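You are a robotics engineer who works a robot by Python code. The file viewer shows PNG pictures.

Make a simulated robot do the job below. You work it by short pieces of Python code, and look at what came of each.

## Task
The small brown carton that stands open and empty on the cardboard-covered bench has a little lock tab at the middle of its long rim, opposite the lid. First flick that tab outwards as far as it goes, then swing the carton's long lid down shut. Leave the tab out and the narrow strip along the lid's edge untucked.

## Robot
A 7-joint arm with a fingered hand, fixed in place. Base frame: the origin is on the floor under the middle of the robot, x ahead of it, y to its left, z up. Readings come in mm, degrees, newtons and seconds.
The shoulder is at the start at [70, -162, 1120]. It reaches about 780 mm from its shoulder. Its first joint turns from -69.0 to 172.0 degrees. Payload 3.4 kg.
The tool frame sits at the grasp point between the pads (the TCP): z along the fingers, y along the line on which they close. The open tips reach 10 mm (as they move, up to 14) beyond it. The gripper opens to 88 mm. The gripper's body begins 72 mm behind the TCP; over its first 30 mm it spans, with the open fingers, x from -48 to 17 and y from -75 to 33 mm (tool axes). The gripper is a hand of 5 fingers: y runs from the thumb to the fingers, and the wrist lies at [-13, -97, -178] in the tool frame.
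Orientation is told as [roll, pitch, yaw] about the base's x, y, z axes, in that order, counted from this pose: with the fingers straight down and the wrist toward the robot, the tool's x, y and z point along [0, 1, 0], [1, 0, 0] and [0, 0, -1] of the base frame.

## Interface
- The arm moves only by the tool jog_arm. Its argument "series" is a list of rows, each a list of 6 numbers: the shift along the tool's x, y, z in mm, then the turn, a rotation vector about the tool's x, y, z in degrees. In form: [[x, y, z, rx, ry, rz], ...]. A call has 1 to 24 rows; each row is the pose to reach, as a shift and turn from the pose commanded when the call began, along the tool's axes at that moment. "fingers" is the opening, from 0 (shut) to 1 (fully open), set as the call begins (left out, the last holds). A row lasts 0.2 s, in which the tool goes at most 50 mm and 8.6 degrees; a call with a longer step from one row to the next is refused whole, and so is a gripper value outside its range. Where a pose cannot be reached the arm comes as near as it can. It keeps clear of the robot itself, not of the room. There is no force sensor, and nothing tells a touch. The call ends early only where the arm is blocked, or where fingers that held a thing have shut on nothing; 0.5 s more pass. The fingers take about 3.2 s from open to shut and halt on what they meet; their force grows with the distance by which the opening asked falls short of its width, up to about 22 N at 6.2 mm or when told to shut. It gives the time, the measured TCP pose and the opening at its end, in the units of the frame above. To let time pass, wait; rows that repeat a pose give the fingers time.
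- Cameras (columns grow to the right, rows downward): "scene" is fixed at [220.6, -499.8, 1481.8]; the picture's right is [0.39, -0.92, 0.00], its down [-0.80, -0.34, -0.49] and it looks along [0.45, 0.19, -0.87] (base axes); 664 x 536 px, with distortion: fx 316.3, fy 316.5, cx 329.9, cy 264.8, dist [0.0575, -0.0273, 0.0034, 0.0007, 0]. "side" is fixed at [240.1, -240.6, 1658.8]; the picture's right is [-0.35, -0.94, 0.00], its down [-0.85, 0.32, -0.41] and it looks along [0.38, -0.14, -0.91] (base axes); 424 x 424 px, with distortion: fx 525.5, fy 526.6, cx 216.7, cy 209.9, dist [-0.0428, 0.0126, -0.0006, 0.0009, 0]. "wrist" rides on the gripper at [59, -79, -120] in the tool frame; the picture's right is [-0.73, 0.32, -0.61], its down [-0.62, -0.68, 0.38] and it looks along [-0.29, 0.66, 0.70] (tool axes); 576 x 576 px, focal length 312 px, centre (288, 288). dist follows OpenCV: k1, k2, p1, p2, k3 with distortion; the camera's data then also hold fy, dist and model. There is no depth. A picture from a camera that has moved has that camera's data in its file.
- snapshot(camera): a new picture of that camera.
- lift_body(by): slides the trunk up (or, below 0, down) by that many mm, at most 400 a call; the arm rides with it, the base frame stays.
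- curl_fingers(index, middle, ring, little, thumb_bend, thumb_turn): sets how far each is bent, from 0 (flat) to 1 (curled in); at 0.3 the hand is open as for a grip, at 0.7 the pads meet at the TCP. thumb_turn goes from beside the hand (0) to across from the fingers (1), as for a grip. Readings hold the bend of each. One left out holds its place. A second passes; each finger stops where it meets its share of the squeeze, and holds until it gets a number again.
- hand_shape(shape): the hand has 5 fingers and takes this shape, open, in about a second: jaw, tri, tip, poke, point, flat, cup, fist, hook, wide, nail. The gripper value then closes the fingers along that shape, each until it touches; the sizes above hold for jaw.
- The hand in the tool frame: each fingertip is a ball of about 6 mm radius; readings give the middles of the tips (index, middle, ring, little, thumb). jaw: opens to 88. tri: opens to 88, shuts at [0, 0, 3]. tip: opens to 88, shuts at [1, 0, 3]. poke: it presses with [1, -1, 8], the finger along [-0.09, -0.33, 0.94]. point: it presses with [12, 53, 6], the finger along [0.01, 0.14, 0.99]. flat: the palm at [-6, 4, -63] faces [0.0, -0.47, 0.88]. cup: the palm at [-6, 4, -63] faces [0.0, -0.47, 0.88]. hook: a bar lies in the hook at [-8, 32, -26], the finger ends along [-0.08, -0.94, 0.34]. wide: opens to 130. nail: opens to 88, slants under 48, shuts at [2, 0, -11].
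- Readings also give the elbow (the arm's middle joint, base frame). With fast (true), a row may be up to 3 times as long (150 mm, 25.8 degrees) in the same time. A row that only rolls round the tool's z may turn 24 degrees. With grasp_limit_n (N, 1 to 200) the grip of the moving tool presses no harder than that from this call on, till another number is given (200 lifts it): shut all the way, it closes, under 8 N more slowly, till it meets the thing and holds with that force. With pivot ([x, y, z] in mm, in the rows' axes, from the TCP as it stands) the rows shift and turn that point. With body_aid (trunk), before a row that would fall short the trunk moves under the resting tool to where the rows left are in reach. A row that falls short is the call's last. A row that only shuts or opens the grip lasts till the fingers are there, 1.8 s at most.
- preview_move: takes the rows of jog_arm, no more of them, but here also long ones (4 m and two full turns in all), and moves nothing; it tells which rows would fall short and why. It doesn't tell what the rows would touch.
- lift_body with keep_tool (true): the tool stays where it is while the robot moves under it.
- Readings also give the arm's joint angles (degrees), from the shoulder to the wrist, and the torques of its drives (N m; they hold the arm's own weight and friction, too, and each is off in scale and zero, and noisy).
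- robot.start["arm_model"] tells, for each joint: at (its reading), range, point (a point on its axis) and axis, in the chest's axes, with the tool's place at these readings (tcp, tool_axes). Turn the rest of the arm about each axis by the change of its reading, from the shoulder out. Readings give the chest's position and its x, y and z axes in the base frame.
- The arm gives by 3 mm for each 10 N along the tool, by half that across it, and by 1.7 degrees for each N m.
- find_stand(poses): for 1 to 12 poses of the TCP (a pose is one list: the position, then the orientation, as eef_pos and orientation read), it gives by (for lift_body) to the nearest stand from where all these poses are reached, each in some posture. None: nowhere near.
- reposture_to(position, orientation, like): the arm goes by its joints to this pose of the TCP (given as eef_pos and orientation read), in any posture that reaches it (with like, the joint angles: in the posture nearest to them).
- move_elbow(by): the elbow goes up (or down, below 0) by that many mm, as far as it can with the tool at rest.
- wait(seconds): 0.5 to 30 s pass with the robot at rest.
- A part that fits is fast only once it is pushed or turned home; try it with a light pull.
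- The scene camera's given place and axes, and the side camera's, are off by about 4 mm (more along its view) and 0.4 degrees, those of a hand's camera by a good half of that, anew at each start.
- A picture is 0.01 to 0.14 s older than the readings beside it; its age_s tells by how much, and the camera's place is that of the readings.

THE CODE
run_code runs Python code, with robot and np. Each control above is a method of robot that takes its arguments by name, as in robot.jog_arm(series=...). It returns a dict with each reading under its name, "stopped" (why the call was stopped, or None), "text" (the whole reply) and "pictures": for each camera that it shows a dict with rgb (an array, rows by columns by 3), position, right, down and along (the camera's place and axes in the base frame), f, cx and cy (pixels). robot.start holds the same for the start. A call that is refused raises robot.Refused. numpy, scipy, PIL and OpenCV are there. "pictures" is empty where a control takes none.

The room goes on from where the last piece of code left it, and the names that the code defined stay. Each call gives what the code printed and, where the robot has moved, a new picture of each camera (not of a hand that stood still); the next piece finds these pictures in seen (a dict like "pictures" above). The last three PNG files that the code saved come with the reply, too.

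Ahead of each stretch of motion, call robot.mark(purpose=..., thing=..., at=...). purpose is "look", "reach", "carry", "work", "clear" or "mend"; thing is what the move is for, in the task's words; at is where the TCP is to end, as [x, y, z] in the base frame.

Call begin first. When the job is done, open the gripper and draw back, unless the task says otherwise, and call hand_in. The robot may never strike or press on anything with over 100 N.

Request:
begin()

```text
The code runs in /workdir/runs/start0.
t: 0.0
eef_pos: [317.4, -446.0, 1111.0]
orientation: [0.1, 0.0, -0.1]
grip_width: 87.6
shape: jaw
bend: [0.3, 0.3, 0.3, 0.3, 0.3, 0.97]
fingertips: [[5.4, 49.4, 2.5], [-8.4, 49.0, 2.5], [-23.0, 50.1, -0.4], [-36.3, 47.5, -15.6], [0.9, -50.4, 1.1]]
joint angles: [23.0, 146.9, -43.1, 110.9, -21.4, 37.5, 146.0]
joint torques: [1.36, 8.69, 3.91, -2.92, 0.26, -0.51, -0.01]
elbow: [-9.5, -347.4, 1356.5]
trunk travel left (down, up): [-606.0, 334.0]
chest position: [-1.1, -2.7, 1119.7]
chest axes: [[1.0, 0.0, 0.0004], [0.0, 1.0, 0.0022], [-0.0004, -0.0022, 1.0]]
at 0 s; pictures: scene, wrist, side
```

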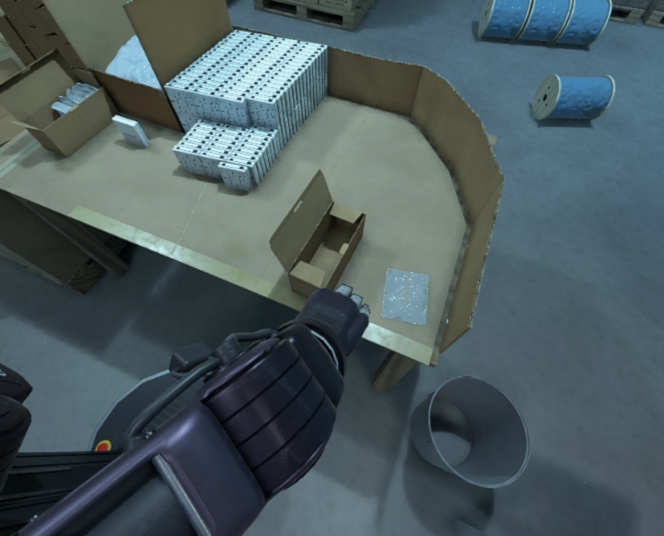

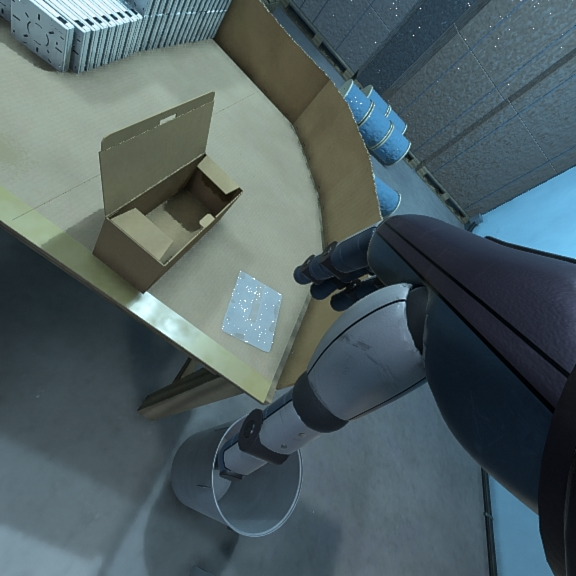

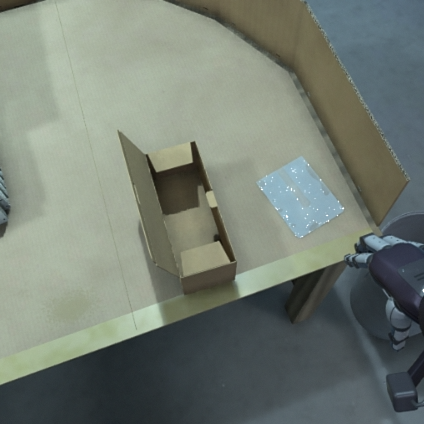

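```python
from PIL import Image
import cv2
print(robot.start.keys())
P=robot.start['pictures']
for k,v in P.items():
    print(k,{a:(b if a!='rgb' else b.shape) for a,b in v.items()})
print(robot.start['arm_model'])
def crop(p,box,s,name):
    im=Image.fromarray(p['rgb']).crop(box)
    im=im.resize((im.width*s,im.height*s),Image.BICUBIC)
    im.save(name)
crop(P['side'],(100,115,260,305),6,'a.png')
crop(P['wrist'],(80,80,260,305),5,'b.png')
crop(P['scene'],(255,160,385,310),7,'c.png')
```

```text
dict_keys(['stopped', 'text', 't', 'eef_pos', 'orientation', 'grip_width', 'shape', 'bend', 'fingertips', 'joint angles', 'joint torques', 'elbow', 'trunk travel left (down, up)', 'chest position', 'chest axes', 'pictures', 'arm_model'])
scene {'position': array([ 220.6, -499.8, 1481.8]), 'right': array([ 0.3939, -0.9192,  0.    ]), 'down': array([-0.7998, -0.3427, -0.4928]), 'along': array([ 0.453 ,  0.1941, -0.8701]), 'f': 316.3, 'cx': 329.9, 'cy': 264.8, 'fy': 316.5, 'dist': array([ 0.0575, -0.0273,  0.0034,  0.0007,  0.    ]), 'model': 'radial', 'age_s': 0.041, 'rgb': (536, 664, 3)}
wrist {'position': array([ 238.3, -388.3, 1232.1]), 'right': array([ 0.3239, -0.7266,  0.6059]), 'down': array([-0.6814, -0.6235, -0.3834]), 'along': array([ 0.6564, -0.2886, -0.697 ]), 'f': 312.4, 'cx': 288.0, 'cy': 288.0, 'age_s': 0.048, 'rgb': (576, 576, 3)}
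side {'position': array([ 240.1, -240.6, 1658.8]), 'right': array([-0.3502, -0.9367,  0.    ]), 'down': array([-0.8542,  0.3194, -0.4102]), 'along': array([ 0.3842, -0.1437, -0.912 ]), 'f': 525.5, 'cx': 216.7, 'cy': 209.9, 'fy': 526.6, 'dist': array([-0.0428,  0.0126, -0.0006,  0.0009,  0.    ]), 'model': 'radial', 'age_s': 0.029, 'rgb': (424, 424, 3)}
{'at': [23.01, 146.91, -43.12, 110.87, -21.37, 37.54, 146.0], 'range': [[-66.0, 170.0], [-23.0, 147.0], [-147.0, 147.0], [2.0, 144.0], [-164.0, 164.0], [-81.0, 81.0], [-172.0, 172.0]], 'point': [[70.5, -92.6, 0.2], [70.5, -159.1, 0.3], [40.2, -209.6, 71.9], [-7.3, -343.6, 237.3], [65.9, -392.5, 229.9], [222.2, -453.1, 171.5], [255.3, -453.2, 127.6]], 'axis': [[0.0, -1.0, 0.0022], [-0.9206, -0.0009, -0.3905], [-0.3272, -0.5443, 0.7725], [0.4737, 0.6129, 0.6325], [0.8806, -0.3413, -0.3288], [0.4463, 0.8305, 0.3334], [0.6012, -0.0024, -0.7991]], 'slides': [False, False, False, False, False, False, False], 'tcp': [318.9, -441.0, -6.4], 'tool_axes': [[-0.0007, 1.0, -0.0035], [1.0, 0.0007, -0.0007], [-0.0007, -0.0035, -1.0]]}
at 0 s; pictures: a.png, b.png, c.png
```

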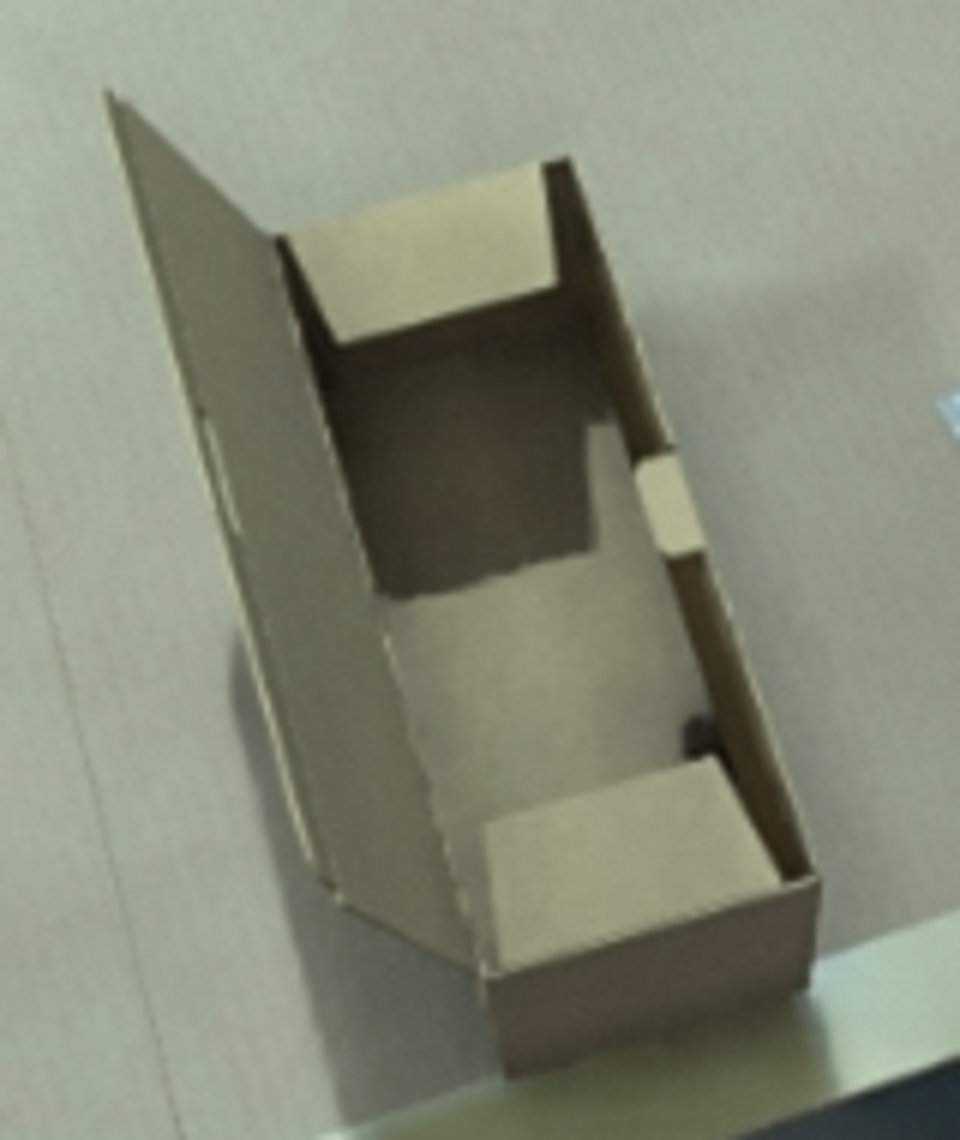

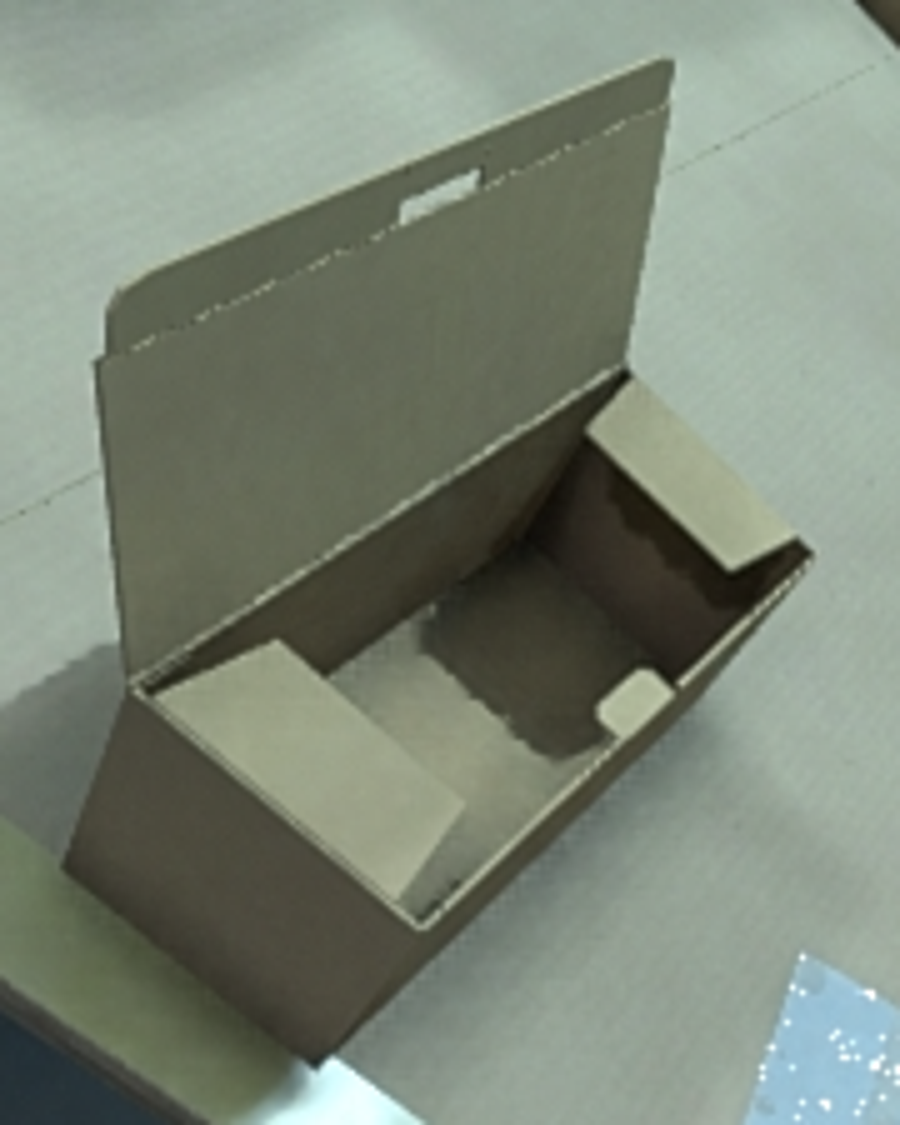

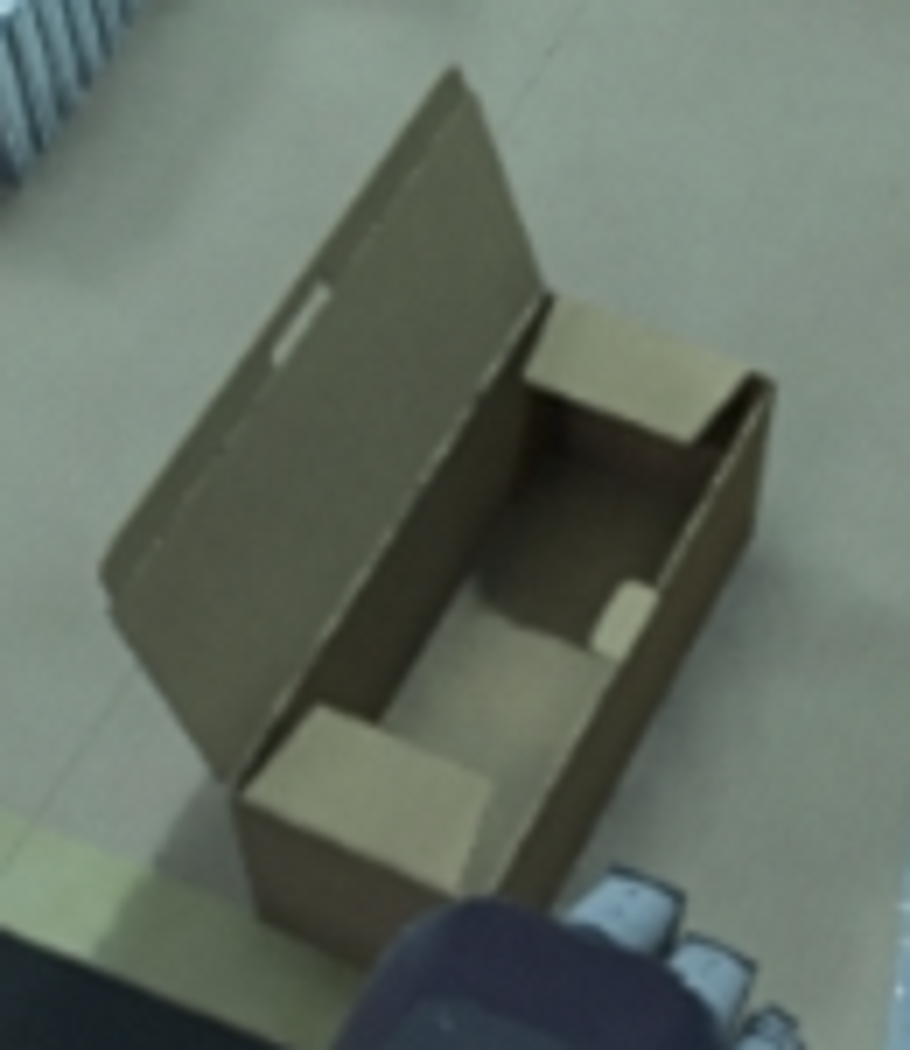

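```python
def ray(p,uv):
    K=np.array([[p['f'],0,p['cx']],[0,p.get('fy',p['f']),p['cy']],[0,0,1]])
    d=p.get('dist',np.zeros(5))
    n=cv2.undistortPoints(np.array([[uv]],float),K,np.array(d,float))[0,0]
    v=p['right']*n[0]+p['down']*n[1]+p['along']
    return np.array(p['position'],float),v/np.linalg.norm(v)
def proj(p,X):
    X=np.atleast_2d(X).astype(float)
    K=np.array([[p['f'],0,p['cx']],[0,p.get('fy',p['f']),p['cy']],[0,0,1]])
    d=p.get('dist',np.zeros(5))
    R=np.array([p['right'],p['down'],p['along']])
    c=(X-p['position'])@R.T
    return cv2.projectPoints(c,np.zeros(3),np.zeros(3),K,np.array(d,float))[0][:,0]
def tri(obs):
    A=np.zeros((3,3));b=np.zeros(3)
    for p,uv in obs:
        o,v=ray(p,uv);M=np.eye(3)-np.outer(v,v);A+=M;b+=M@o
    X=np.linalg.solve(A,b)
    return X,[np.round(proj(p,X)[0]-uv,1).tolist() for p,uv in obs]
cs={'side':((100,115),6),'wrist':((80,80),5),'scene':((255,160),7)}
def un(c,uv):
    o,s=cs[c];return np.array(o)+np.array(uv)/s-0.5
pts={
'NL':dict(side=(487,975),wrist=(135,688),scene=(238,795)),
'NR':dict(side=(818,878),wrist=(422,928)),
'FR':dict(side=(570,158),wrist=(812,552),scene=(773,380)),
'FL':dict(side=(280,237),wrist=(627,368),scene=(547,292)),
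'bNL':dict(side=(507,1078),wrist=(63,865),scene=(260,915)),
'bNR':dict(side=(808,988),wrist=(316,1068)),
'foldN':dict(side=(338,903),wrist=(98,362),scene=(110,610)),
'foldF':dict(side=(128,105),wrist=(670,103),scene=(478,100)),
'stripF':dict(side=(108,92),wrist=(672,60),scene=(455,65)),
'tbF':dict(side=(677,455),wrist=(675,693),scene=(657,594)),
'tbN':dict(side=(705,548),wrist=(620,740),scene=(617,660)),
'ttF':dict(side=(635,465),wrist=(643,666),scene=(628,576)),
'ttN':dict(side=(665,559),wrist=(591,710),scene=(588,645)),
'flapN_l':dict(side=(485,825),wrist=(278,641),scene=(320,705)),
'flapN_r':dict(side=(714,757),wrist=(465,802),scene=(492,778)),
'flapF_l':dict(side=(339,345),wrist=(586,432),scene=(523,376)),
'flapF_r':dict(side=(557,284),wrist=(730,571),scene=(690,443)),
'slotN':dict(wrist=(400,226),scene=(282,367)),
'slotF':dict(wrist=(479,189),scene=(331,292)),
}
X={}
for k,o in pts.items():
    X[k],e=tri([(P[c],un(c,uv)) for c,uv in o.items()])
    print(k,X[k].round(1),e)
```

```text
NL [ 499.  -274.   830.3] [[-0.2, -1.0], [0.7, 0.0], [-0.7, 0.8]]
NR [ 490.3 -368.1  835. ] [[0.1, -0.2], [-0.3, -0.1]]
FR [ 731.  -379.9  834.7] [[-0.5, 0.2], [0.5, -0.4], [0.1, 0.5]]
FL [ 734.3 -288.4  837. ] [[-0.6, 0.2], [0.5, -0.9], [0.3, 0.8]]
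bNL [ 496.7 -272.8  734. ] [[-0.4, -1.0], [0.7, -1.4], [-0.4, 1.6]]
bNR [ 490.1 -368.3  730.5] [[0.1, -0.0], [-0.1, -0.0]]
foldN [ 500.8 -242.2  921.9] [[-0.1, -1.2], [0.3, -0.1], [-0.6, 0.8]]
foldF [ 737.6 -258.1  922.9] [[0.2, -0.3], [0.2, 0.8], [-0.5, -0.3]]
stripF [ 733.1 -253.1  938.5] [[-0.2, -0.3], [0.3, -0.3], [-0.1, 0.5]]
tbF [ 624.8 -375.9  836.3] [[-0.2, -0.2], [0.1, -1.0], [0.2, 0.8]]
tbN [ 595.  -373.1  834.4] [[-0.4, -0.2], [0.4, -1.2], [0.2, 1.1]]
ttF [ 627.9 -363.2  833.8] [[-0.6, -0.5], [0.7, -1.0], [-0.1, 1.3]]
ttN [ 596.1 -361.1  834.9] [[-0.5, -0.4], [0.7, -0.8], [-0.1, 1.1]]
flapN_l [ 538.  -287.   835.6] [[-0.3, -0.8], [0.3, -0.9], [-0.2, 1.1]]
flapN_r [ 533.3 -352.8  838.6] [[-0.3, -0.7], [0.4, -1.2], [-0.1, 1.3]]
flapF_l [ 695.5 -295.   834.1] [[-0.3, -0.4], [0.0, -1.1], [0.2, 1.0]]
flapF_r [ 691.9 -362.3  834. ] [[-0.3, -0.2], [0.2, -0.7], [0.1, 0.7]]
slotN [ 610.  -246.3  916.8] [[0.0, 0.0], [-0.0, -0.0]]
slotF [ 642.8 -248.6  919. ] [[-0.1, -0.3], [0.1, 0.1]]
at 0 s; pictures: none, as the robot has not moved
```

```python
robot.mark(purpose="reach",thing="lock tab",at=[570,-350,860])
r=robot.hand_shape(shape="point")
print(r['text'])
S={c:robot.snapshot(camera=c)['pictures'][c] for c in ['side','wrist','scene']}
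crop(S['side'],(324,210,424,424),5,'a.png')
crop(S['wrist'],(200,160,576,500),3,'b.png')
```

```text
t: 1.6
eef_pos: [317.4, -445.8, 1110.7]
orientation: [0.1, 0.0, -0.1]
grip_width: 0.0
shape: point
bend: [0.26, 0.96, 0.98, 0.95, 0.96, 0.6]
fingertips: [[11.5, 55.0, -0.6], [-7.9, -6.3, -43.3], [-21.0, -8.4, -50.2], [-32.0, -8.2, -50.9], [16.2, 27.8, -22.2]]
joint angles: [23.0, 146.9, -43.2, 110.9, -21.4, 37.5, 146.0]
joint torques: [1.77, 8.82, 3.9, -3.09, 0.22, -0.5, 0.01]
elbow: [-9.5, -347.4, 1356.5]
trunk travel left (down, up): [-606.0, 334.0]
chest position: [-1.1, -2.7, 1119.7]
chest axes: [[1.0, 0.0, 0.0005], [0.0, 1.0, 0.0022], [-0.0005, -0.0022, 1.0]]
at 2 s; pictures: scene, wrist, side, a.png, b.png
```

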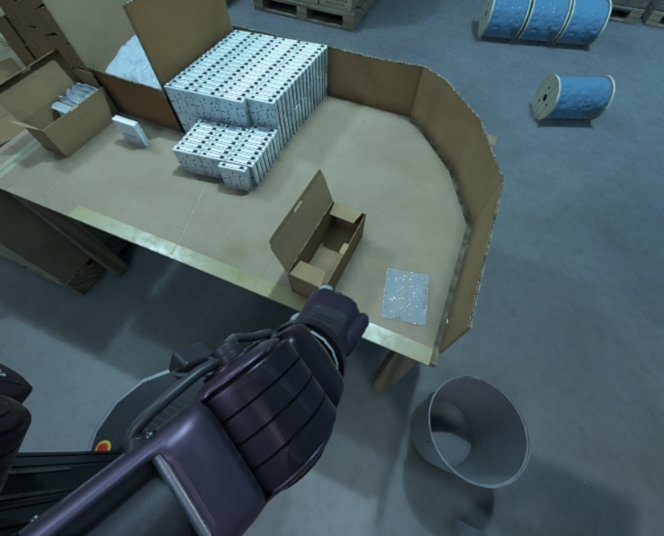

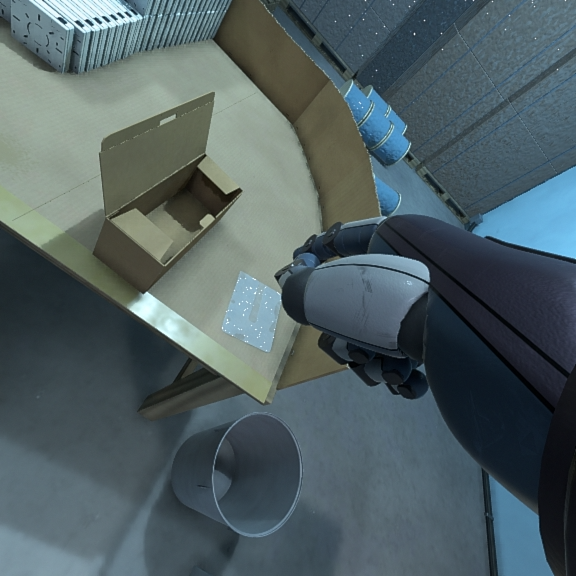

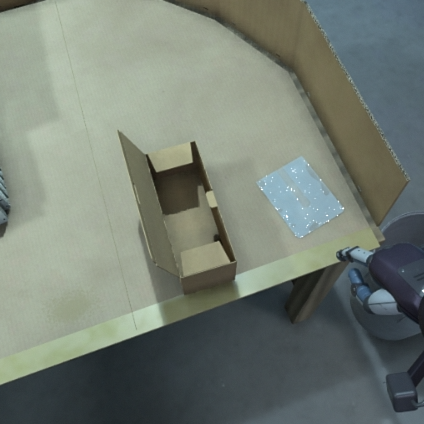

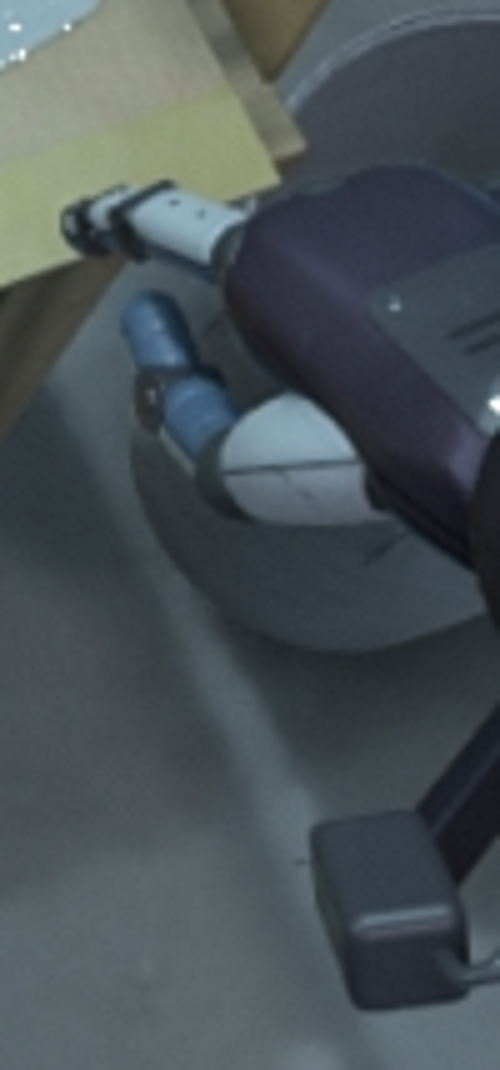

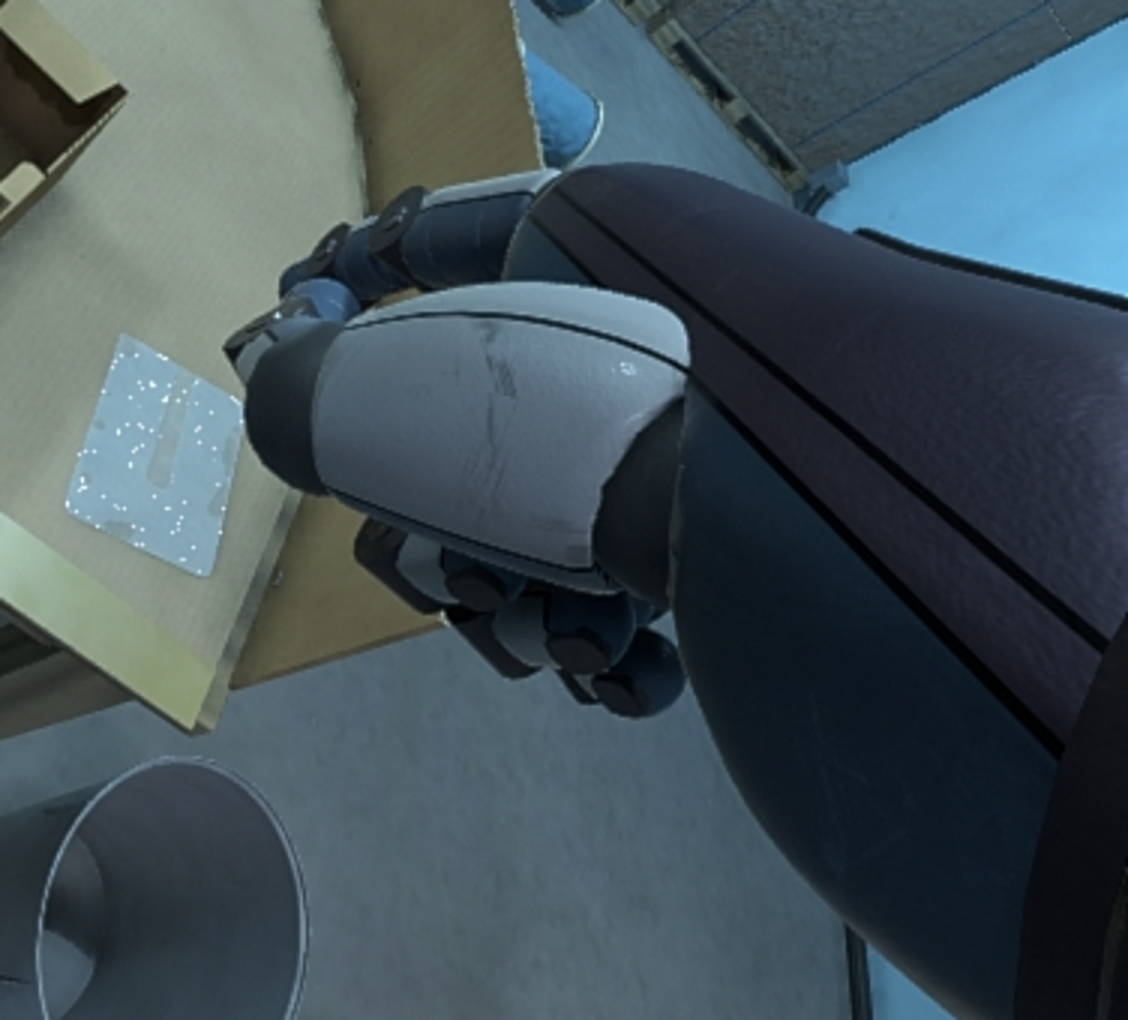

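```python
from scipy.spatial.transform import Rotation as Ro
from scipy.optimize import least_squares
from PIL import ImageDraw
R0=np.array([[0,1,0],[1,0,0],[0,0,-1.]]).T
def Rof(o): return Ro.from_euler('xyz',o,degrees=True).as_matrix()@R0
def oof(R): return Ro.from_matrix(R@R0.T).as_euler('xyz',degrees=True)
def pose(r): return np.array(r['eef_pos'],float),Rof(r['orientation'])
p,R=pose(r)
print('cam in tool',R.T@(S['wrist']['position']-p))
def over(pic,box,s,name,pts=(),lines=(),gamma=1.0):
    a=pic['rgb']
    if gamma!=1: a=(255*(a/255.)**gamma).astype(np.uint8)
    im=Image.fromarray(a).crop(box);im=im.resize((im.width*s,im.height*s),Image.BICUBIC)
    d=ImageDraw.Draw(im)
    f=lambda X:(proj(pic,X)+0.5-np.array(box[:2]))*s
    for q in pts:
        u=f(q[:3])[0]
        rr=2 if len(q)==3 else q[3]*pic['f']/((np.array(q[:3])-pic['position'])@pic['along'])*s
        d.ellipse([u[0]-rr,u[1]-rr,u[0]+rr,u[1]+rr],outline='red')
    for l in lines:
        d.line([tuple(x) for x in f(np.array(l))],fill='yellow')
    im.save(name)
tips=[np.r_[p+R@np.array(t),6] for t in r['fingertips']]
over(S['side'],(324,210,424,424),5,'a.png',tips+[S['wrist']['position']],gamma=.7)
over(S['wrist'],(260,200,400,340),7,'b.png',tips,gamma=.7)
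def u2(o,s,uv): return np.array(o)+np.array(uv)/s-.5
for n,a,b in [('PIP',(125,232),(398,222)),('DIP',(90,232),(325,255)),('thIP',(150,393),(280,315)),('thMCP',(212,475),(285,405))]:
    Y,e=tri([(S['side'],u2((324,210),5,a)),(S['wrist'],u2((200,160),3,b))]);print(n,(R.T@(Y-p)).round(1),e)
```

```text
cam in tool [  57.57330338  -79.2002359  -121.09970013]
PIP [ 17.   40.9 -41.4] [[0.6, -0.2], [-1.1, -0.7]]
DIP [ 17.   48.3 -21.3] [[0.2, -0.1], [-0.3, -0.2]]
thIP [ 26.8   9.1 -39.5] [[0.4, -0.2], [-1.0, -0.6]]
thMCP [ 25.5 -11.5 -48.9] [[0.9, -0.3], [-2.3, -1.5]]
at 2 s; pictures: a.png, b.png
```

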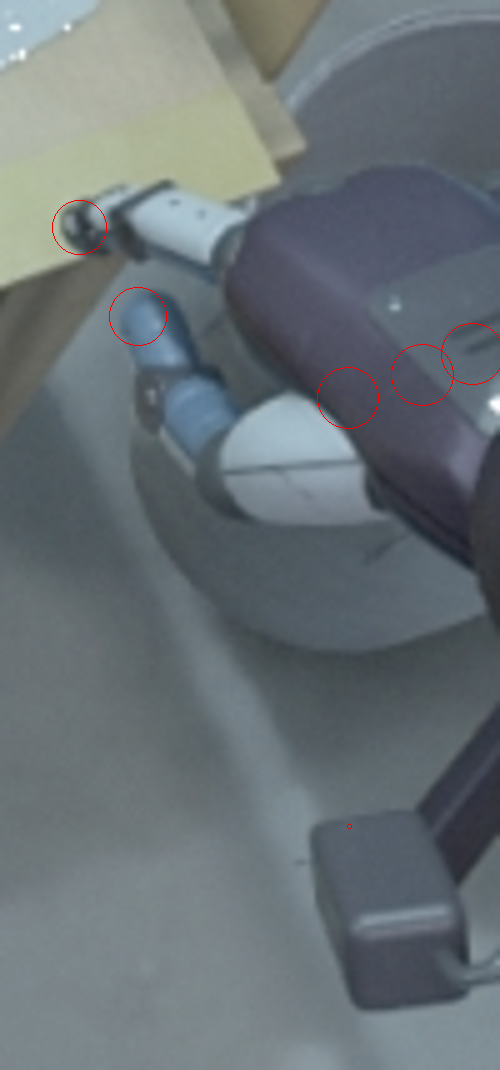

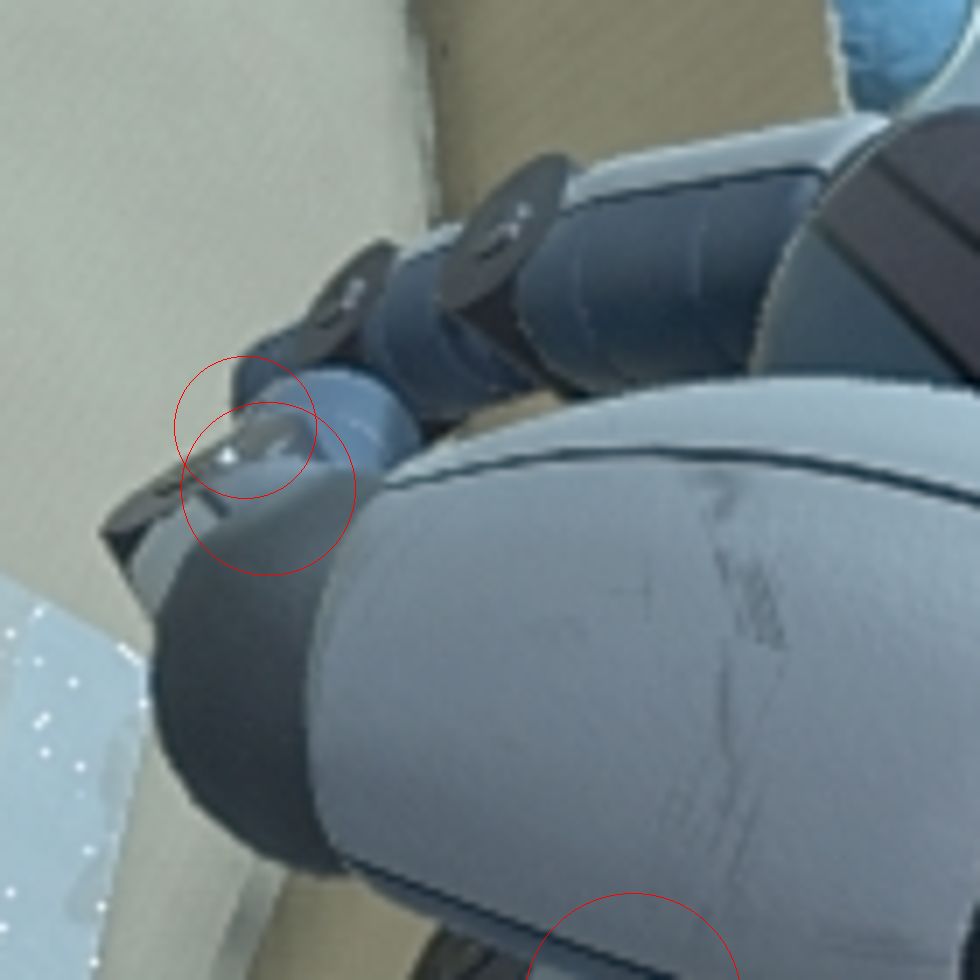

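```python
# box frame: origin = middle of right rim (tab hinge), u along length (+x), v across toward lid (+y), w up
def model(q):
    x,y,z,a,L,W,H,ang,Ll,tw,tl,ta=q
    u=np.array([np.cos(a),np.sin(a),0]);v=np.array([-np.sin(a),np.cos(a),0]);w=np.array([0,0,1.]);O=np.array([x,y,z])
    B=lambda a_,b_,c_:O+a_*u+b_*v+c_*w
    ly,lz=W-Ll*np.cos(ang),Ll*np.sin(ang)
    return dict(NL=B(-L/2,W,0),NR=B(-L/2,0,0),FR=B(L/2,0,0),FL=B(L/2,W,0),bNL=B(-L/2,W,-H),bNR=B(-L/2,0,-H),
      foldN=B(-L/2,ly,lz),foldF=B(L/2,ly,lz),tbF=B(tw/2,0,0),tbN=B(-tw/2,0,0),
      ttF=B(tw/2-1,tl*np.cos(ta),tl*np.sin(ta)),ttN=B(-tw/2+1,tl*np.cos(ta),tl*np.sin(ta)))
def res(q):
    M=model(q)
    return np.concatenate([proj(P[c],M[k])[0]-un(c,uv) for k in M for c,uv in pts[k].items()])
sol=least_squares(res,[610,-374,835,-.05,238,94,102,1.9,94,30,14,0]);q=sol.x;print(q.round(2),np.degrees(q[[3,7,11]]),np.std(sol.fun))
O=q[:3].copy();a=q[3];U=np.array([np.cos(a),np.sin(a),0]);V=np.array([-np.sin(a),np.cos(a),0]);Wv=np.array([0,0,1.])
RB=np.array([U,V,Wv]).T
L,W,H=q[4:7]
TIP=np.array([11.,54.5,-0.6])
hand=[[10,49,-20,7],[10,45,-30,7],[10,41,-41,8],[9,32,-55,8],[8,22,-70,12],[16,28,-22,7],[20,9,-35,9],[20,-11,-48,12],[15,-18,-64,15],[10,-25,-80,16],
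 [-13,-97,-178,52],[-13,-70,-143,42],[-13,-45,-115,36],[62,-87,-128,24],[40,-87,-150,15]]
for x_ in(-8,-22,-36): hand+=[[x_,22,-30,10],[x_,2,-22,10],[x_,20,-68,13]]
for x_ in(3,-15,-31): hand+=[[x_,0,-82,18],[x_,-22,-95,19]]
hand=np.array(hand,float)
def cloud(ang):
    c=[]
    for s in np.linspace(-L/2,L/2,60):
        c+=[[s,0,0],[s,W,0]]
        for t in np.linspace(0,114,24): c.append([s,W-t*np.cos(ang),t*np.sin(ang)])
        if abs(s)>L/2-44:
            for t in np.linspace(0,W,20): c.append([s,t,2])
    return O+np.array(c)@RB.T
C=cloud(q[7])
from scipy.spatial import cKDTree
T=cKDTree(C)
def clear(tip,R,T=T):
    pp=tip+(hand[:,:3]-TIP)@R.T
    d=T.query(pp)[0]-hand[:,3];return d.min(),d.argmin()
fd=np.array([0.02,0.2,0.98])
out=[]
for ro in range(-55,-10,5):
  for pi in range(-20,41,5):
    for ya in range(-10,51,5):
        Rr=Rof([ro,pi,ya]);d=RB.T@Rr@fd
        sl=np.degrees(np.arctan2(-d[1],-d[2]))
        tip=O+RB@np.array([0,14,-9])
        c1=clear(tip,Rr);c2=clear(O+RB@np.array([0,26,-3]),Rr)
        wr=tip+Rr@(np.array([-13,-97,-178])-TIP)
        D=np.linalg.norm(wr-[70,-162,1120])
        if sl>38 and min(c1[0],c2[0])>10 and D<555: out.append((ro,pi,ya,round(sl),round(c1[0]),c1[1],round(c2[0]),c2[1],round(D),round(np.degrees(Ro.from_matrix(Rr@R.T).magnitude()))))
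out.sort(key=lambda t:t[-1])
for o in out[:70]:print([int(x) for x in o])
```

```text
[ 6.1089e+02 -3.7469e+02  8.3369e+02 -6.0000e-02  2.3976e+02  9.4020e+01
  1.0349e+02  1.9000e+00  9.4880e+01  3.2310e+01  1.2440e+01  0.0000e+00] [ -3.41306078 108.91780329   0.17842124] 0.696459575308605
[-45, 5, 10, 41, 12, 7, 12, 11, 427, 47]
[-45, 5, 15, 40, 11, 7, 17, 7, 425, 48]
[-45, 10, 10, 41, 13, 13, 12, 13, 436, 48]
[-45, 5, 20, 38, 11, 7, 16, 7, 425, 50]
[-45, 10, 15, 40, 17, 7, 22, 13, 433, 50]
[-45, 15, 15, 41, 19, 5, 16, 13, 442, 51]
[-45, 10, 20, 39, 16, 5, 22, 7, 432, 52]
[-50, 10, 15, 45, 13, 7, 11, 11, 428, 54]
[-45, 15, 20, 40, 17, 5, 28, 13, 440, 54]
[-40, 25, 20, 39, 19, 0, 16, 13, 470, 54]
[-35, 35, 15, 38, 16, 13, 13, 13, 511, 54]
[-50, 10, 20, 44, 13, 7, 18, 7, 426, 56]
[-50, 15, 15, 46, 16, 10, 11, 11, 437, 56]
[-45, 15, 25, 39, 15, 5, 28, 7, 439, 56]
[-45, 20, 20, 41, 18, 5, 22, 13, 450, 56]
[-35, 40, 10, 39, 13, 13, 14, 13, 533, 56]
[-40, 25, 25, 38, 18, 5, 30, 13, 467, 57]
[-40, 30, 20, 40, 20, 0, 12, 13, 483, 57]
[-35, 35, 20, 38, 20, 0, 19, 13, 507, 57]
[-50, 10, 25, 42, 12, 7, 18, 7, 426, 58]
[-50, 15, 20, 45, 17, 5, 20, 11, 434, 58]
[-50, 20, 15, 46, 15, 13, 11, 13, 447, 58]
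[-45, 20, 25, 40, 16, 5, 30, 5, 448, 58]
[-45, 25, 20, 43, 20, 5, 15, 13, 461, 58]
[-35, 40, 15, 40, 18, 13, 17, 13, 527, 58]
[-50, 15, 25, 43, 15, 5, 24, 7, 432, 60]
[-50, 20, 20, 46, 18, 5, 20, 11, 442, 60]
[-40, 30, 25, 40, 20, 0, 24, 13, 479, 60]
[-40, 35, 20, 42, 17, 13, 10, 13, 497, 60]
[-35, 35, 25, 39, 20, 0, 26, 13, 503, 60]
[-35, 40, 20, 41, 20, 0, 20, 13, 522, 60]
[-50, 10, 30, 40, 11, 5, 18, 7, 427, 61]
[-45, 20, 30, 39, 14, 5, 28, 5, 447, 61]
[-45, 25, 25, 42, 18, 5, 29, 13, 458, 61]
[-55, 15, 20, 49, 15, 7, 10, 11, 428, 62]
[-50, 15, 30, 42, 12, 5, 24, 7, 432, 63]
[-50, 20, 25, 45, 16, 5, 28, 11, 440, 63]
[-50, 25, 20, 47, 20, 5, 17, 13, 453, 63]
[-40, 30, 30, 40, 18, 5, 31, 5, 477, 63]
[-40, 35, 25, 42, 20, 0, 20, 13, 492, 63]
[-35, 35, 30, 39, 19, 0, 33, 0, 500, 63]
[-35, 40, 25, 41, 20, 0, 26, 13, 517, 63]
[-45, 25, 30, 41, 16, 5, 29, 5, 456, 64]
[-45, 30, 25, 44, 20, 5, 22, 13, 469, 64]
[-40, 40, 20, 44, 16, 13, 12, 13, 511, 64]
[-55, 15, 25, 48, 14, 7, 20, 7, 426, 65]
[-50, 20, 30, 43, 14, 5, 27, 5, 439, 65]
[-50, 25, 25, 46, 18, 5, 26, 11, 449, 65]
[-40, 30, 35, 39, 17, 5, 30, 5, 475, 66]
[-40, 35, 30, 42, 20, 5, 30, 13, 488, 66]
[-35, 35, 35, 38, 19, 5, 32, 5, 497, 66]
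[-35, 40, 30, 41, 20, 0, 33, 13, 513, 66]
[-30, 40, 35, 38, 19, 0, 33, 0, 522, 66]
[-55, 15, 30, 46, 12, 5, 20, 7, 426, 67]
[-55, 20, 25, 49, 16, 5, 18, 11, 433, 67]
[-45, 25, 35, 40, 14, 5, 27, 5, 456, 67]
[-45, 30, 30, 43, 18, 5, 31, 5, 466, 67]
[-45, 35, 25, 46, 21, 0, 16, 13, 481, 67]
[-40, 40, 25, 45, 21, 0, 19, 13, 506, 67]
[-50, 20, 35, 42, 12, 5, 25, 5, 439, 68]
[-50, 25, 30, 45, 15, 5, 29, 5, 447, 68]
[-50, 30, 25, 48, 19, 5, 23, 13, 460, 68]
[-55, 20, 30, 47, 13, 5, 25, 7, 431, 69]
[-55, 25, 25, 50, 17, 5, 16, 11, 441, 69]
[-40, 35, 35, 41, 18, 5, 32, 5, 485, 69]
[-40, 40, 30, 44, 21, 0, 27, 13, 501, 69]
[-35, 40, 35, 41, 20, 0, 33, 0, 509, 69]
[-30, 40, 40, 38, 19, 0, 33, 0, 519, 69]
[-45, 25, 40, 38, 12, 5, 25, 5, 456, 70]
[-45, 30, 35, 42, 16, 5, 29, 5, 464, 70]
at 2 s; pictures: none, as the robot has not moved
```

```python
from scipy.spatial.transform import Slerp
cmd=[np.array([317.4,-445.9,1110.9]),Rof([0.1,0,-0.1])]
def Bx(*b): return O+RB@np.array(b,float)
def rows_of(path):
    p0,Rc=cmd;rows=[]
    for tip,Rr in path:
        pp=tip-Rr@TIP
        rows.append(np.r_[Rc.T@(pp-p0),Ro.from_matrix(Rc.T@Rr).as_rotvec(degrees=True)].round(3).tolist())
    return rows
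def steps(rows):
    a=np.vstack([np.zeros(6),rows]);
    return np.linalg.norm(np.diff(a[:,:3],axis=0),axis=1).max(),max(np.degrees((Ro.from_rotvec(a[i,3:],degrees=True).inv()*Ro.from_rotvec(a[i+1,3:],degrees=True)).magnitude()) for i in range(len(rows)))
def go(path,purpose=None,thing=None,**k):
    global last
    rows=rows_of(path);tip,Rr=path[-1]
    if purpose: robot.mark(purpose=purpose,thing=thing,at=(tip-Rr@TIP).round(1).tolist())
    r=robot.jog_arm(series=rows,**k);last=r
    cmd[0]=tip-Rr@TIP;cmd[1]=Rr
    p,R=pose(r)
    print(r['text']);print('stopped',r['stopped'],'err',(p-cmd[0]).round(1),Ro.from_matrix(R@Rr.T).as_rotvec(degrees=True).round(1),'tip in box',(RB.T@(p+R@TIP-O)).round(1))
    return r
def tipnow(): return cmd[0]+cmd[1]@TIP
def slerp(Ra,Rb,t): return Slerp([0,1],Ro.from_matrix([Ra,Rb]))(np.clip(t,0,1)).as_matrix()
def ease(t): return t*t*(3-2*t)
def bez(ps,t):
    ps=[np.array(x,float) for x in ps]
    while len(ps)>1: ps=[(1-t)*a+t*b for a,b in zip(ps,ps[1:])]
    return ps[0]
RA=Rof([-45,18,20])
goal=Bx(0,24,22);n=16
path=[(bez([tipnow(),Bx(-30,0,150),goal],ease(t)),slerp(cmd[1],RA,ease(t))) for t in np.linspace(0,1,n+1)[1:]]
print([round(clear(*x)[0]) for x in path],steps(rows_of(path)))
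print(robot.preview_move(series=rows_of(path))['text'])
```

```text
[293, 280, 260, 237, 211, 187, 164, 144, 125, 107, 87, 64, 48, 37, 32, 31] (np.float64(34.90898847002014), np.float64(5.113463893819064))
would fall short: row 7, 8, 9, 10, 11, 12, 13, 14, 15, 16 (row 7: joint 2, 7 at its end (1 is at the shoulder); short by 9.0 mm and 1.0 degrees; another posture of the arm reaches the last pose; with body_aid the robot looks for a place from which the rows are in reach)
fingertips at the last pose, as now bent (base frame): [[613.0, -348.0, 856.0], [566.0, -349.0, 917.0], [570.0, -352.0, 931.0], [574.0, -358.0, 939.0], [586.0, -339.0, 876.0]]
at 2 s; pictures: scene, wrist, side
```

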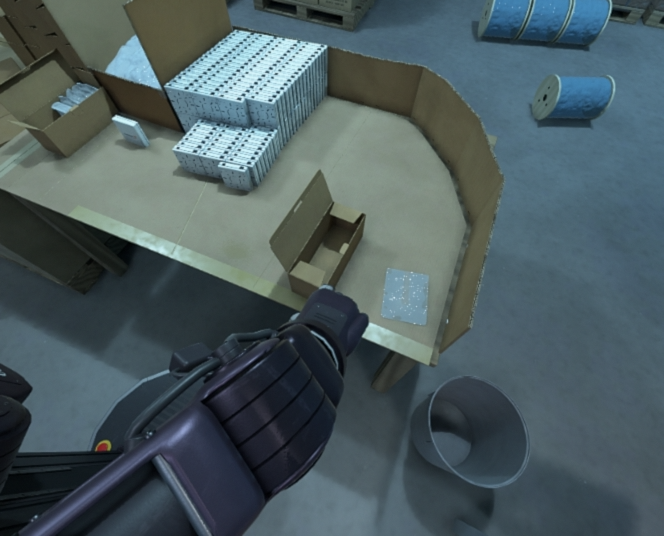

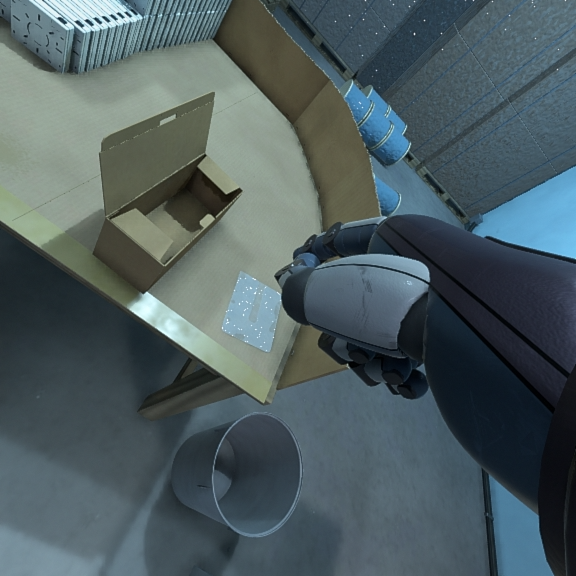

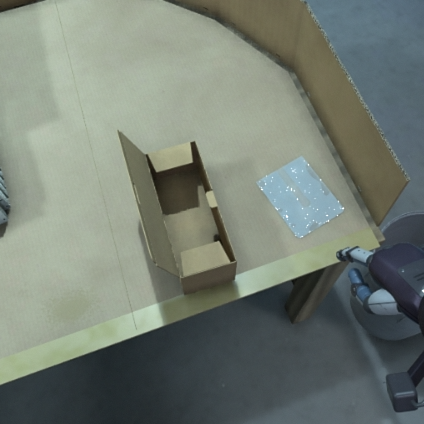

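```python
AM=robot.start['arm_model'];q0=np.array(AM['at']);rng=np.array(AM['range'])
AP=np.array(AM['point']);AX=np.array(AM['axis']);AX/=np.linalg.norm(AX,axis=1)[:,None]
chest=np.array(r['chest position']);CA=np.array(r['chest axes']).T
def rod(ax,t):
    K=np.array([[0,-ax[2],ax[1]],[ax[2],0,-ax[0]],[-ax[1],ax[0],0]]);return np.eye(3)+np.sin(t)*K+(1-np.cos(t))*K@K
def fk(j,dz=0):
    Rr=np.eye(3);t=np.zeros(3);ps=[]
    for i in range(7):
        ps.append(Rr@AP[i]+t)
        Ri=rod(AX[i],np.radians(j[i]-q0[i]));t=t+Rr@(AP[i]-Ri@AP[i]);Rr=Rr@Ri
    c=chest+[0,0,dz]
    return c+CA@(Rr@np.array(AM['tcp'])+t),CA@Rr@np.array(AM['tool_axes']).T,c+np.array(ps)@CA.T
def ik(pp,Rr,j0,dz=0,w=0.01):
    def f(j):
        a,b,_=fk(j,dz);return np.r_[a-pp,Ro.from_matrix(b@Rr.T).as_rotvec(degrees=True)*4,w*(j-j0)]
    s=least_squares(f,np.clip(j0,rng[:,0]+.01,rng[:,1]-.01),bounds=(rng[:,0],rng[:,1]),max_nfev=60)
    return s.x,np.linalg.norm(s.fun[:6])
rs=np.random.RandomState(0)
tip=Bx(0,14,-9);sols=[]
for i in range(60):
    j,e=ik(tip-RA@TIP,RA,rs.uniform(rng[:,0],rng[:,1]),w=0.002)
    if e<1: sols.append(np.r_[j,fk(j)[2][3]])
for s in sorted(sols,key=lambda s:(s[5]>0,s[-1])): print(s.round().astype(int))
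```

```text
[  37    1   26   90  -20  -79  -74  276 -177  889]
[  43   -8   39   90  -28  -74  -85  294 -136  908]
[  44  -10   42   90  -30  -73  -88  299 -127  914]
[  37   41  -25   90   16  -81  -26  234 -355  941]
[  37   41  -25   90   16  -81  -26  234 -355  941]
[  37   41  -25   90   16  -81  -26  234 -355  941]
[  39   44  -31   90   19  -80  -21  234 -367  956]
[  40   45  -32   90   19  -79  -21  234 -369  958]
[  56  -19   62   90  -39  -63 -103  326  -85  963]
[  46   50  -45   90   25  -76  -13  236 -387  987]
[  50   52  -52   90   27  -75  -10  238 -393 1000]
[  57   55  -64   90   31  -72   -4  242 -401 1024]
[  64   57  -74   90   33  -69    0  246 -405 1042]
[  75   58  -90   90   37  -65    6  253 -407 1070]
[  85  -22  105   90  -49  -41 -132  364  -71 1086]
[  85   57 -105   90   40  -61   12  260 -405 1094]
[  90   56 -113   90   42  -59   15  265 -403 1108]
[ 102   51 -133   90   45  -52   24  279 -389 1145]
[ 102  -13  132   90  -44  -24 -160  373 -112 1164]
[ 103  -12  135   90  -42  -23 -165  372 -120 1172]
[ -66  142   21   90   49  -39   41  307 -346 1196]
[ 109   -4  147   90  -26  -17  169  369 -154 1199]
[  35    5   20   90  164   81  112  268 -200  884]
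[  35    5   20   90  164   81  112  268 -200  884]
[  39   -2   30   90  157   78  103  281 -165  893]
[  39   -4   32   90  156   77  101  284 -158  896]
[  40   -5   34   90  155   76   99  288 -150  900]
[  42   -8   38   90  152   74   95  294 -137  907]
[  45  -11   44   90  149   72   91  302 -122  918]
[  37   41  -25   90 -164   81  155  234 -357  943]
[  37   41  -25   90 -164   81  155  234 -357  943]
[  37   41  -26   90 -164   81  155  234 -357  943]
[ 55 -18  60  90 142  64  78 324 -88 958]
[ 61 -21  69  90 139  59  72 334 -76 983]
[  46   51  -46   90 -155   76  168  236 -388  988]
[  52   53  -55   90 -152   74  172  239 -396 1007]
[  78   57  -95   90 -142   64 -172  255 -407 1077]
[  78   57  -95   90 -142   64 -172  255 -407 1077]
[  79   57  -97   90 -142   64 -171  256 -407 1081]
[  91   56 -115   90 -138   58 -164  266 -402 1111]
[  95  -18  120   90  132   32   35  371  -89 1130]
[  99  -15  127   90  134   28   27  372 -101 1150]
[ 105   49 -139   90 -134   49 -153  285 -382 1157]
[ 101  -14  130   90  135   26   23  372 -107 1158]
[ 101  -14  131   90  136   25   22  373 -110 1161]
[ 103  -12  134   90  137   24   18  372 -116 1168]
[ 109   45 -147   90 -132   46 -148  293 -371 1173]
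[ 107   -7  142   90  146   19    1  371 -139 1189]
[ 109   -4  147   90  154   17  -11  369 -154 1199]
[ -64  147   13   90 -131   34 -132  317 -325 1210]
[ -64  147   13   90 -131   34 -132  317 -325 1210]
at 2 s; pictures: none, as the robot has not moved
```

```python
out=[]
for ro in range(-40,11,10):
  for pi in range(20,61,10):
    for ya in range(10,81,10):
        Rr=Rof([ro,pi,ya]);d=RB.T@Rr@fd
        sl=np.degrees(np.arctan2(-d[1],-d[2]))
        tip=Bx(0,14,-9)
        c=min(clear(tip,Rr)[0],clear(Bx(0,26,-3),Rr)[0])
        if sl>33 and c>10:
            j,e=ik(tip-Rr@TIP,Rr,q0,w=0.005)
            if e<1: print(ro,pi,ya,round(sl),round(c),j.round(),fk(j)[2][3].round(),round(min((j-rng[:,0]).min(),(rng[:,1]-j).min())))
print()
tip=Bx(-10,5,90)
for j0 in ([85,57,-105,90,40,-61,12],[60,56,-70,90,32,-70,0]):
    j,e=ik(tip-RA@TIP,RA,np.array(j0,float));print(j.round(),e)
    for t in np.linspace(0,1,11):
        a,b,ps=fk(q0+(j-q0)*t);print((a+b@TIP).round(),oof(b).round(),round(clear(a+b@TIP,b)[0]))
```

```text
-40 20 20 37 18 [-64. 147.  13.  86.  63. -30.  36.] [ 317. -325. 1211.] 0
-40 20 30 35 14 [-62. 147.   8.  86.  56. -20.  36.] [ 313. -327. 1217.] 0
-40 30 40 38 15 [-64. 144.  16.  80. -98.  25. 172.] [ 312. -335. 1206.] 0
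-40 30 50 35 12 [-63. 147.   8.  79. -85.  13. 155.] [ 315. -327. 1214.] 0
-40 40 50 42 17 [-66. 147.  17.  75. -86.  29. 148.] [ 321. -323. 1202.] 0
-40 40 60 39 14 [-65. 147.  13.  75. -78.  21. 133.] [ 319. -325. 1207.] 0
-40 40 70 35 13 [-64. 147.   9.  74. -57.  15. 105.] [ 317. -326. 1209.] 0
-40 50 80 39 15 [-65. 147.  14.  75. -76.  20. 109.] [ 319. -324. 1206.] 0

[  96.   62. -101.   96.   49.  -71.    2.] 0.0007482565818166285
[ 372. -433. 1113.] [-0.  0.  0.] 297
[ 400. -459. 1121.] [ -0. -15.   2.] 310
[ 425. -489. 1121.] [ -2. -27.   0.] 320
[ 450. -518. 1107.] [ -5. -35.  -2.] 309
[ 477. -537. 1080.] [ -9. -38.  -5.] 283
[ 509. -540. 1044.] [-13. -37.  -6.] 245
[ 541. -526. 1004.] [-19. -31.  -5.] 201
[ 571. -496.  968.] [-25. -22.  -1.] 162
[ 593. -454.  940.] [-32. -11.   5.] 125
[ 604. -409.  925.] [-39.   2.  13.] 94
[ 601. -369.  924.] [-45.  18.  20.] 84
[ 71.  61. -66.  96.  41. -81.  -9.] 0.000675660896429314
[ 372. -433. 1113.] [-0.  0.  0.] 297
[ 414. -448. 1127.] [ -3. -15.   5.] 301
[ 448. -471. 1137.] [-10. -28.   8.] 310
[ 477. -498. 1138.] [-17. -36.   8.] 317
[ 503. -522. 1125.] [-24. -40.   6.] 293
[ 529. -537. 1099.] [-29. -39.   4.] 258
[ 555. -538. 1062.] [-34. -34.   2.] 218
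[ 578. -520. 1020.] [-38. -25.   1.] 181
[ 596. -482.  978.] [-41. -12.   4.] 140
[ 605. -430.  945.] [-44.   2.  10.] 104
[ 601. -369.  924.] [-45.  18.  20.] 84
at 2 s; pictures: none, as the robot has not moved
```

```python
tip=Bx(-5,18,65)
j,e=ik(tip-RA@TIP,RA,np.array([92,56,-115,92,43,-60,15.]));print(j.round(),e)
print([round(clear(fk(q0+(j-q0)*t)[0]+fk(q0+(j-q0)*t)[1]@TIP,fk(q0+(j-q0)*t)[1])[0]) for t in np.linspace(0,1,21)])
pp=tip-RA@TIP
robot.mark(purpose="reach",thing="lock tab",at=pp.round(1).tolist())
r=robot.reposture_to(position=pp.round(2).tolist(),orientation=[-45,18,20],like=j.round(1).tolist())
print(r['text']);cmd[0]=pp;cmd[1]=RA;print(pp)
r1=r
S1={c:robot.snapshot(camera=c)['pictures'][c] for c in ['side','wrist','scene']}
def wire(q):
    M=model(q)
    return [[M[k] for k in l] for l in (['NL','NR','FR','FL','NL','bNL','bNR','NR'],['NL','foldN','foldF','FL'],['tbF','ttF','ttN','tbN'])]
over(S1['wrist'],(0,0,576,576),2,'a.png',lines=wire(q))
```

```text
[ 100.   59. -113.   95.   49.  -66.    9.] 0.000503030079238598
[297, 303, 309, 314, 313, 304, 292, 277, 259, 237, 214, 189, 165, 142, 122, 103, 87, 74, 68, 59, 57]
t: 5.1
eef_pos: [563.3, -381.9, 921.8]
orientation: [-44.7, 17.9, 20.1]
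grip_width: 80.7
shape: point
bend: [0.3, 1.0, 1.0, 1.0, 0.99, 0.87]
fingertips: [[11.0, 52.1, -0.5], [-7.9, -5.6, -48.5], [-20.8, -7.6, -52.8], [-31.0, -8.0, -55.7], [15.2, 26.0, -22.0]]
joint angles: [97.5, 59.2, -108.1, 95.7, 48.2, -67.8, 7.5]
joint torques: [11.76, -1.05, 5.86, 0.48, -0.42, -0.13, 0.11]
elbow: [251.9, -414.2, 1131.8]
trunk travel left (down, up): [-606.0, 334.0]
chest position: [0.9, -1.7, 1119.2]
chest axes: [[1.0, 0.0, -0.0008], [0.0, 1.0, 0.0022], [0.0008, -0.0022, 1.0]]
[ 563.19962461 -381.08063367  922.52235321]
at 5 s; pictures: scene, wrist, side, a.png
```

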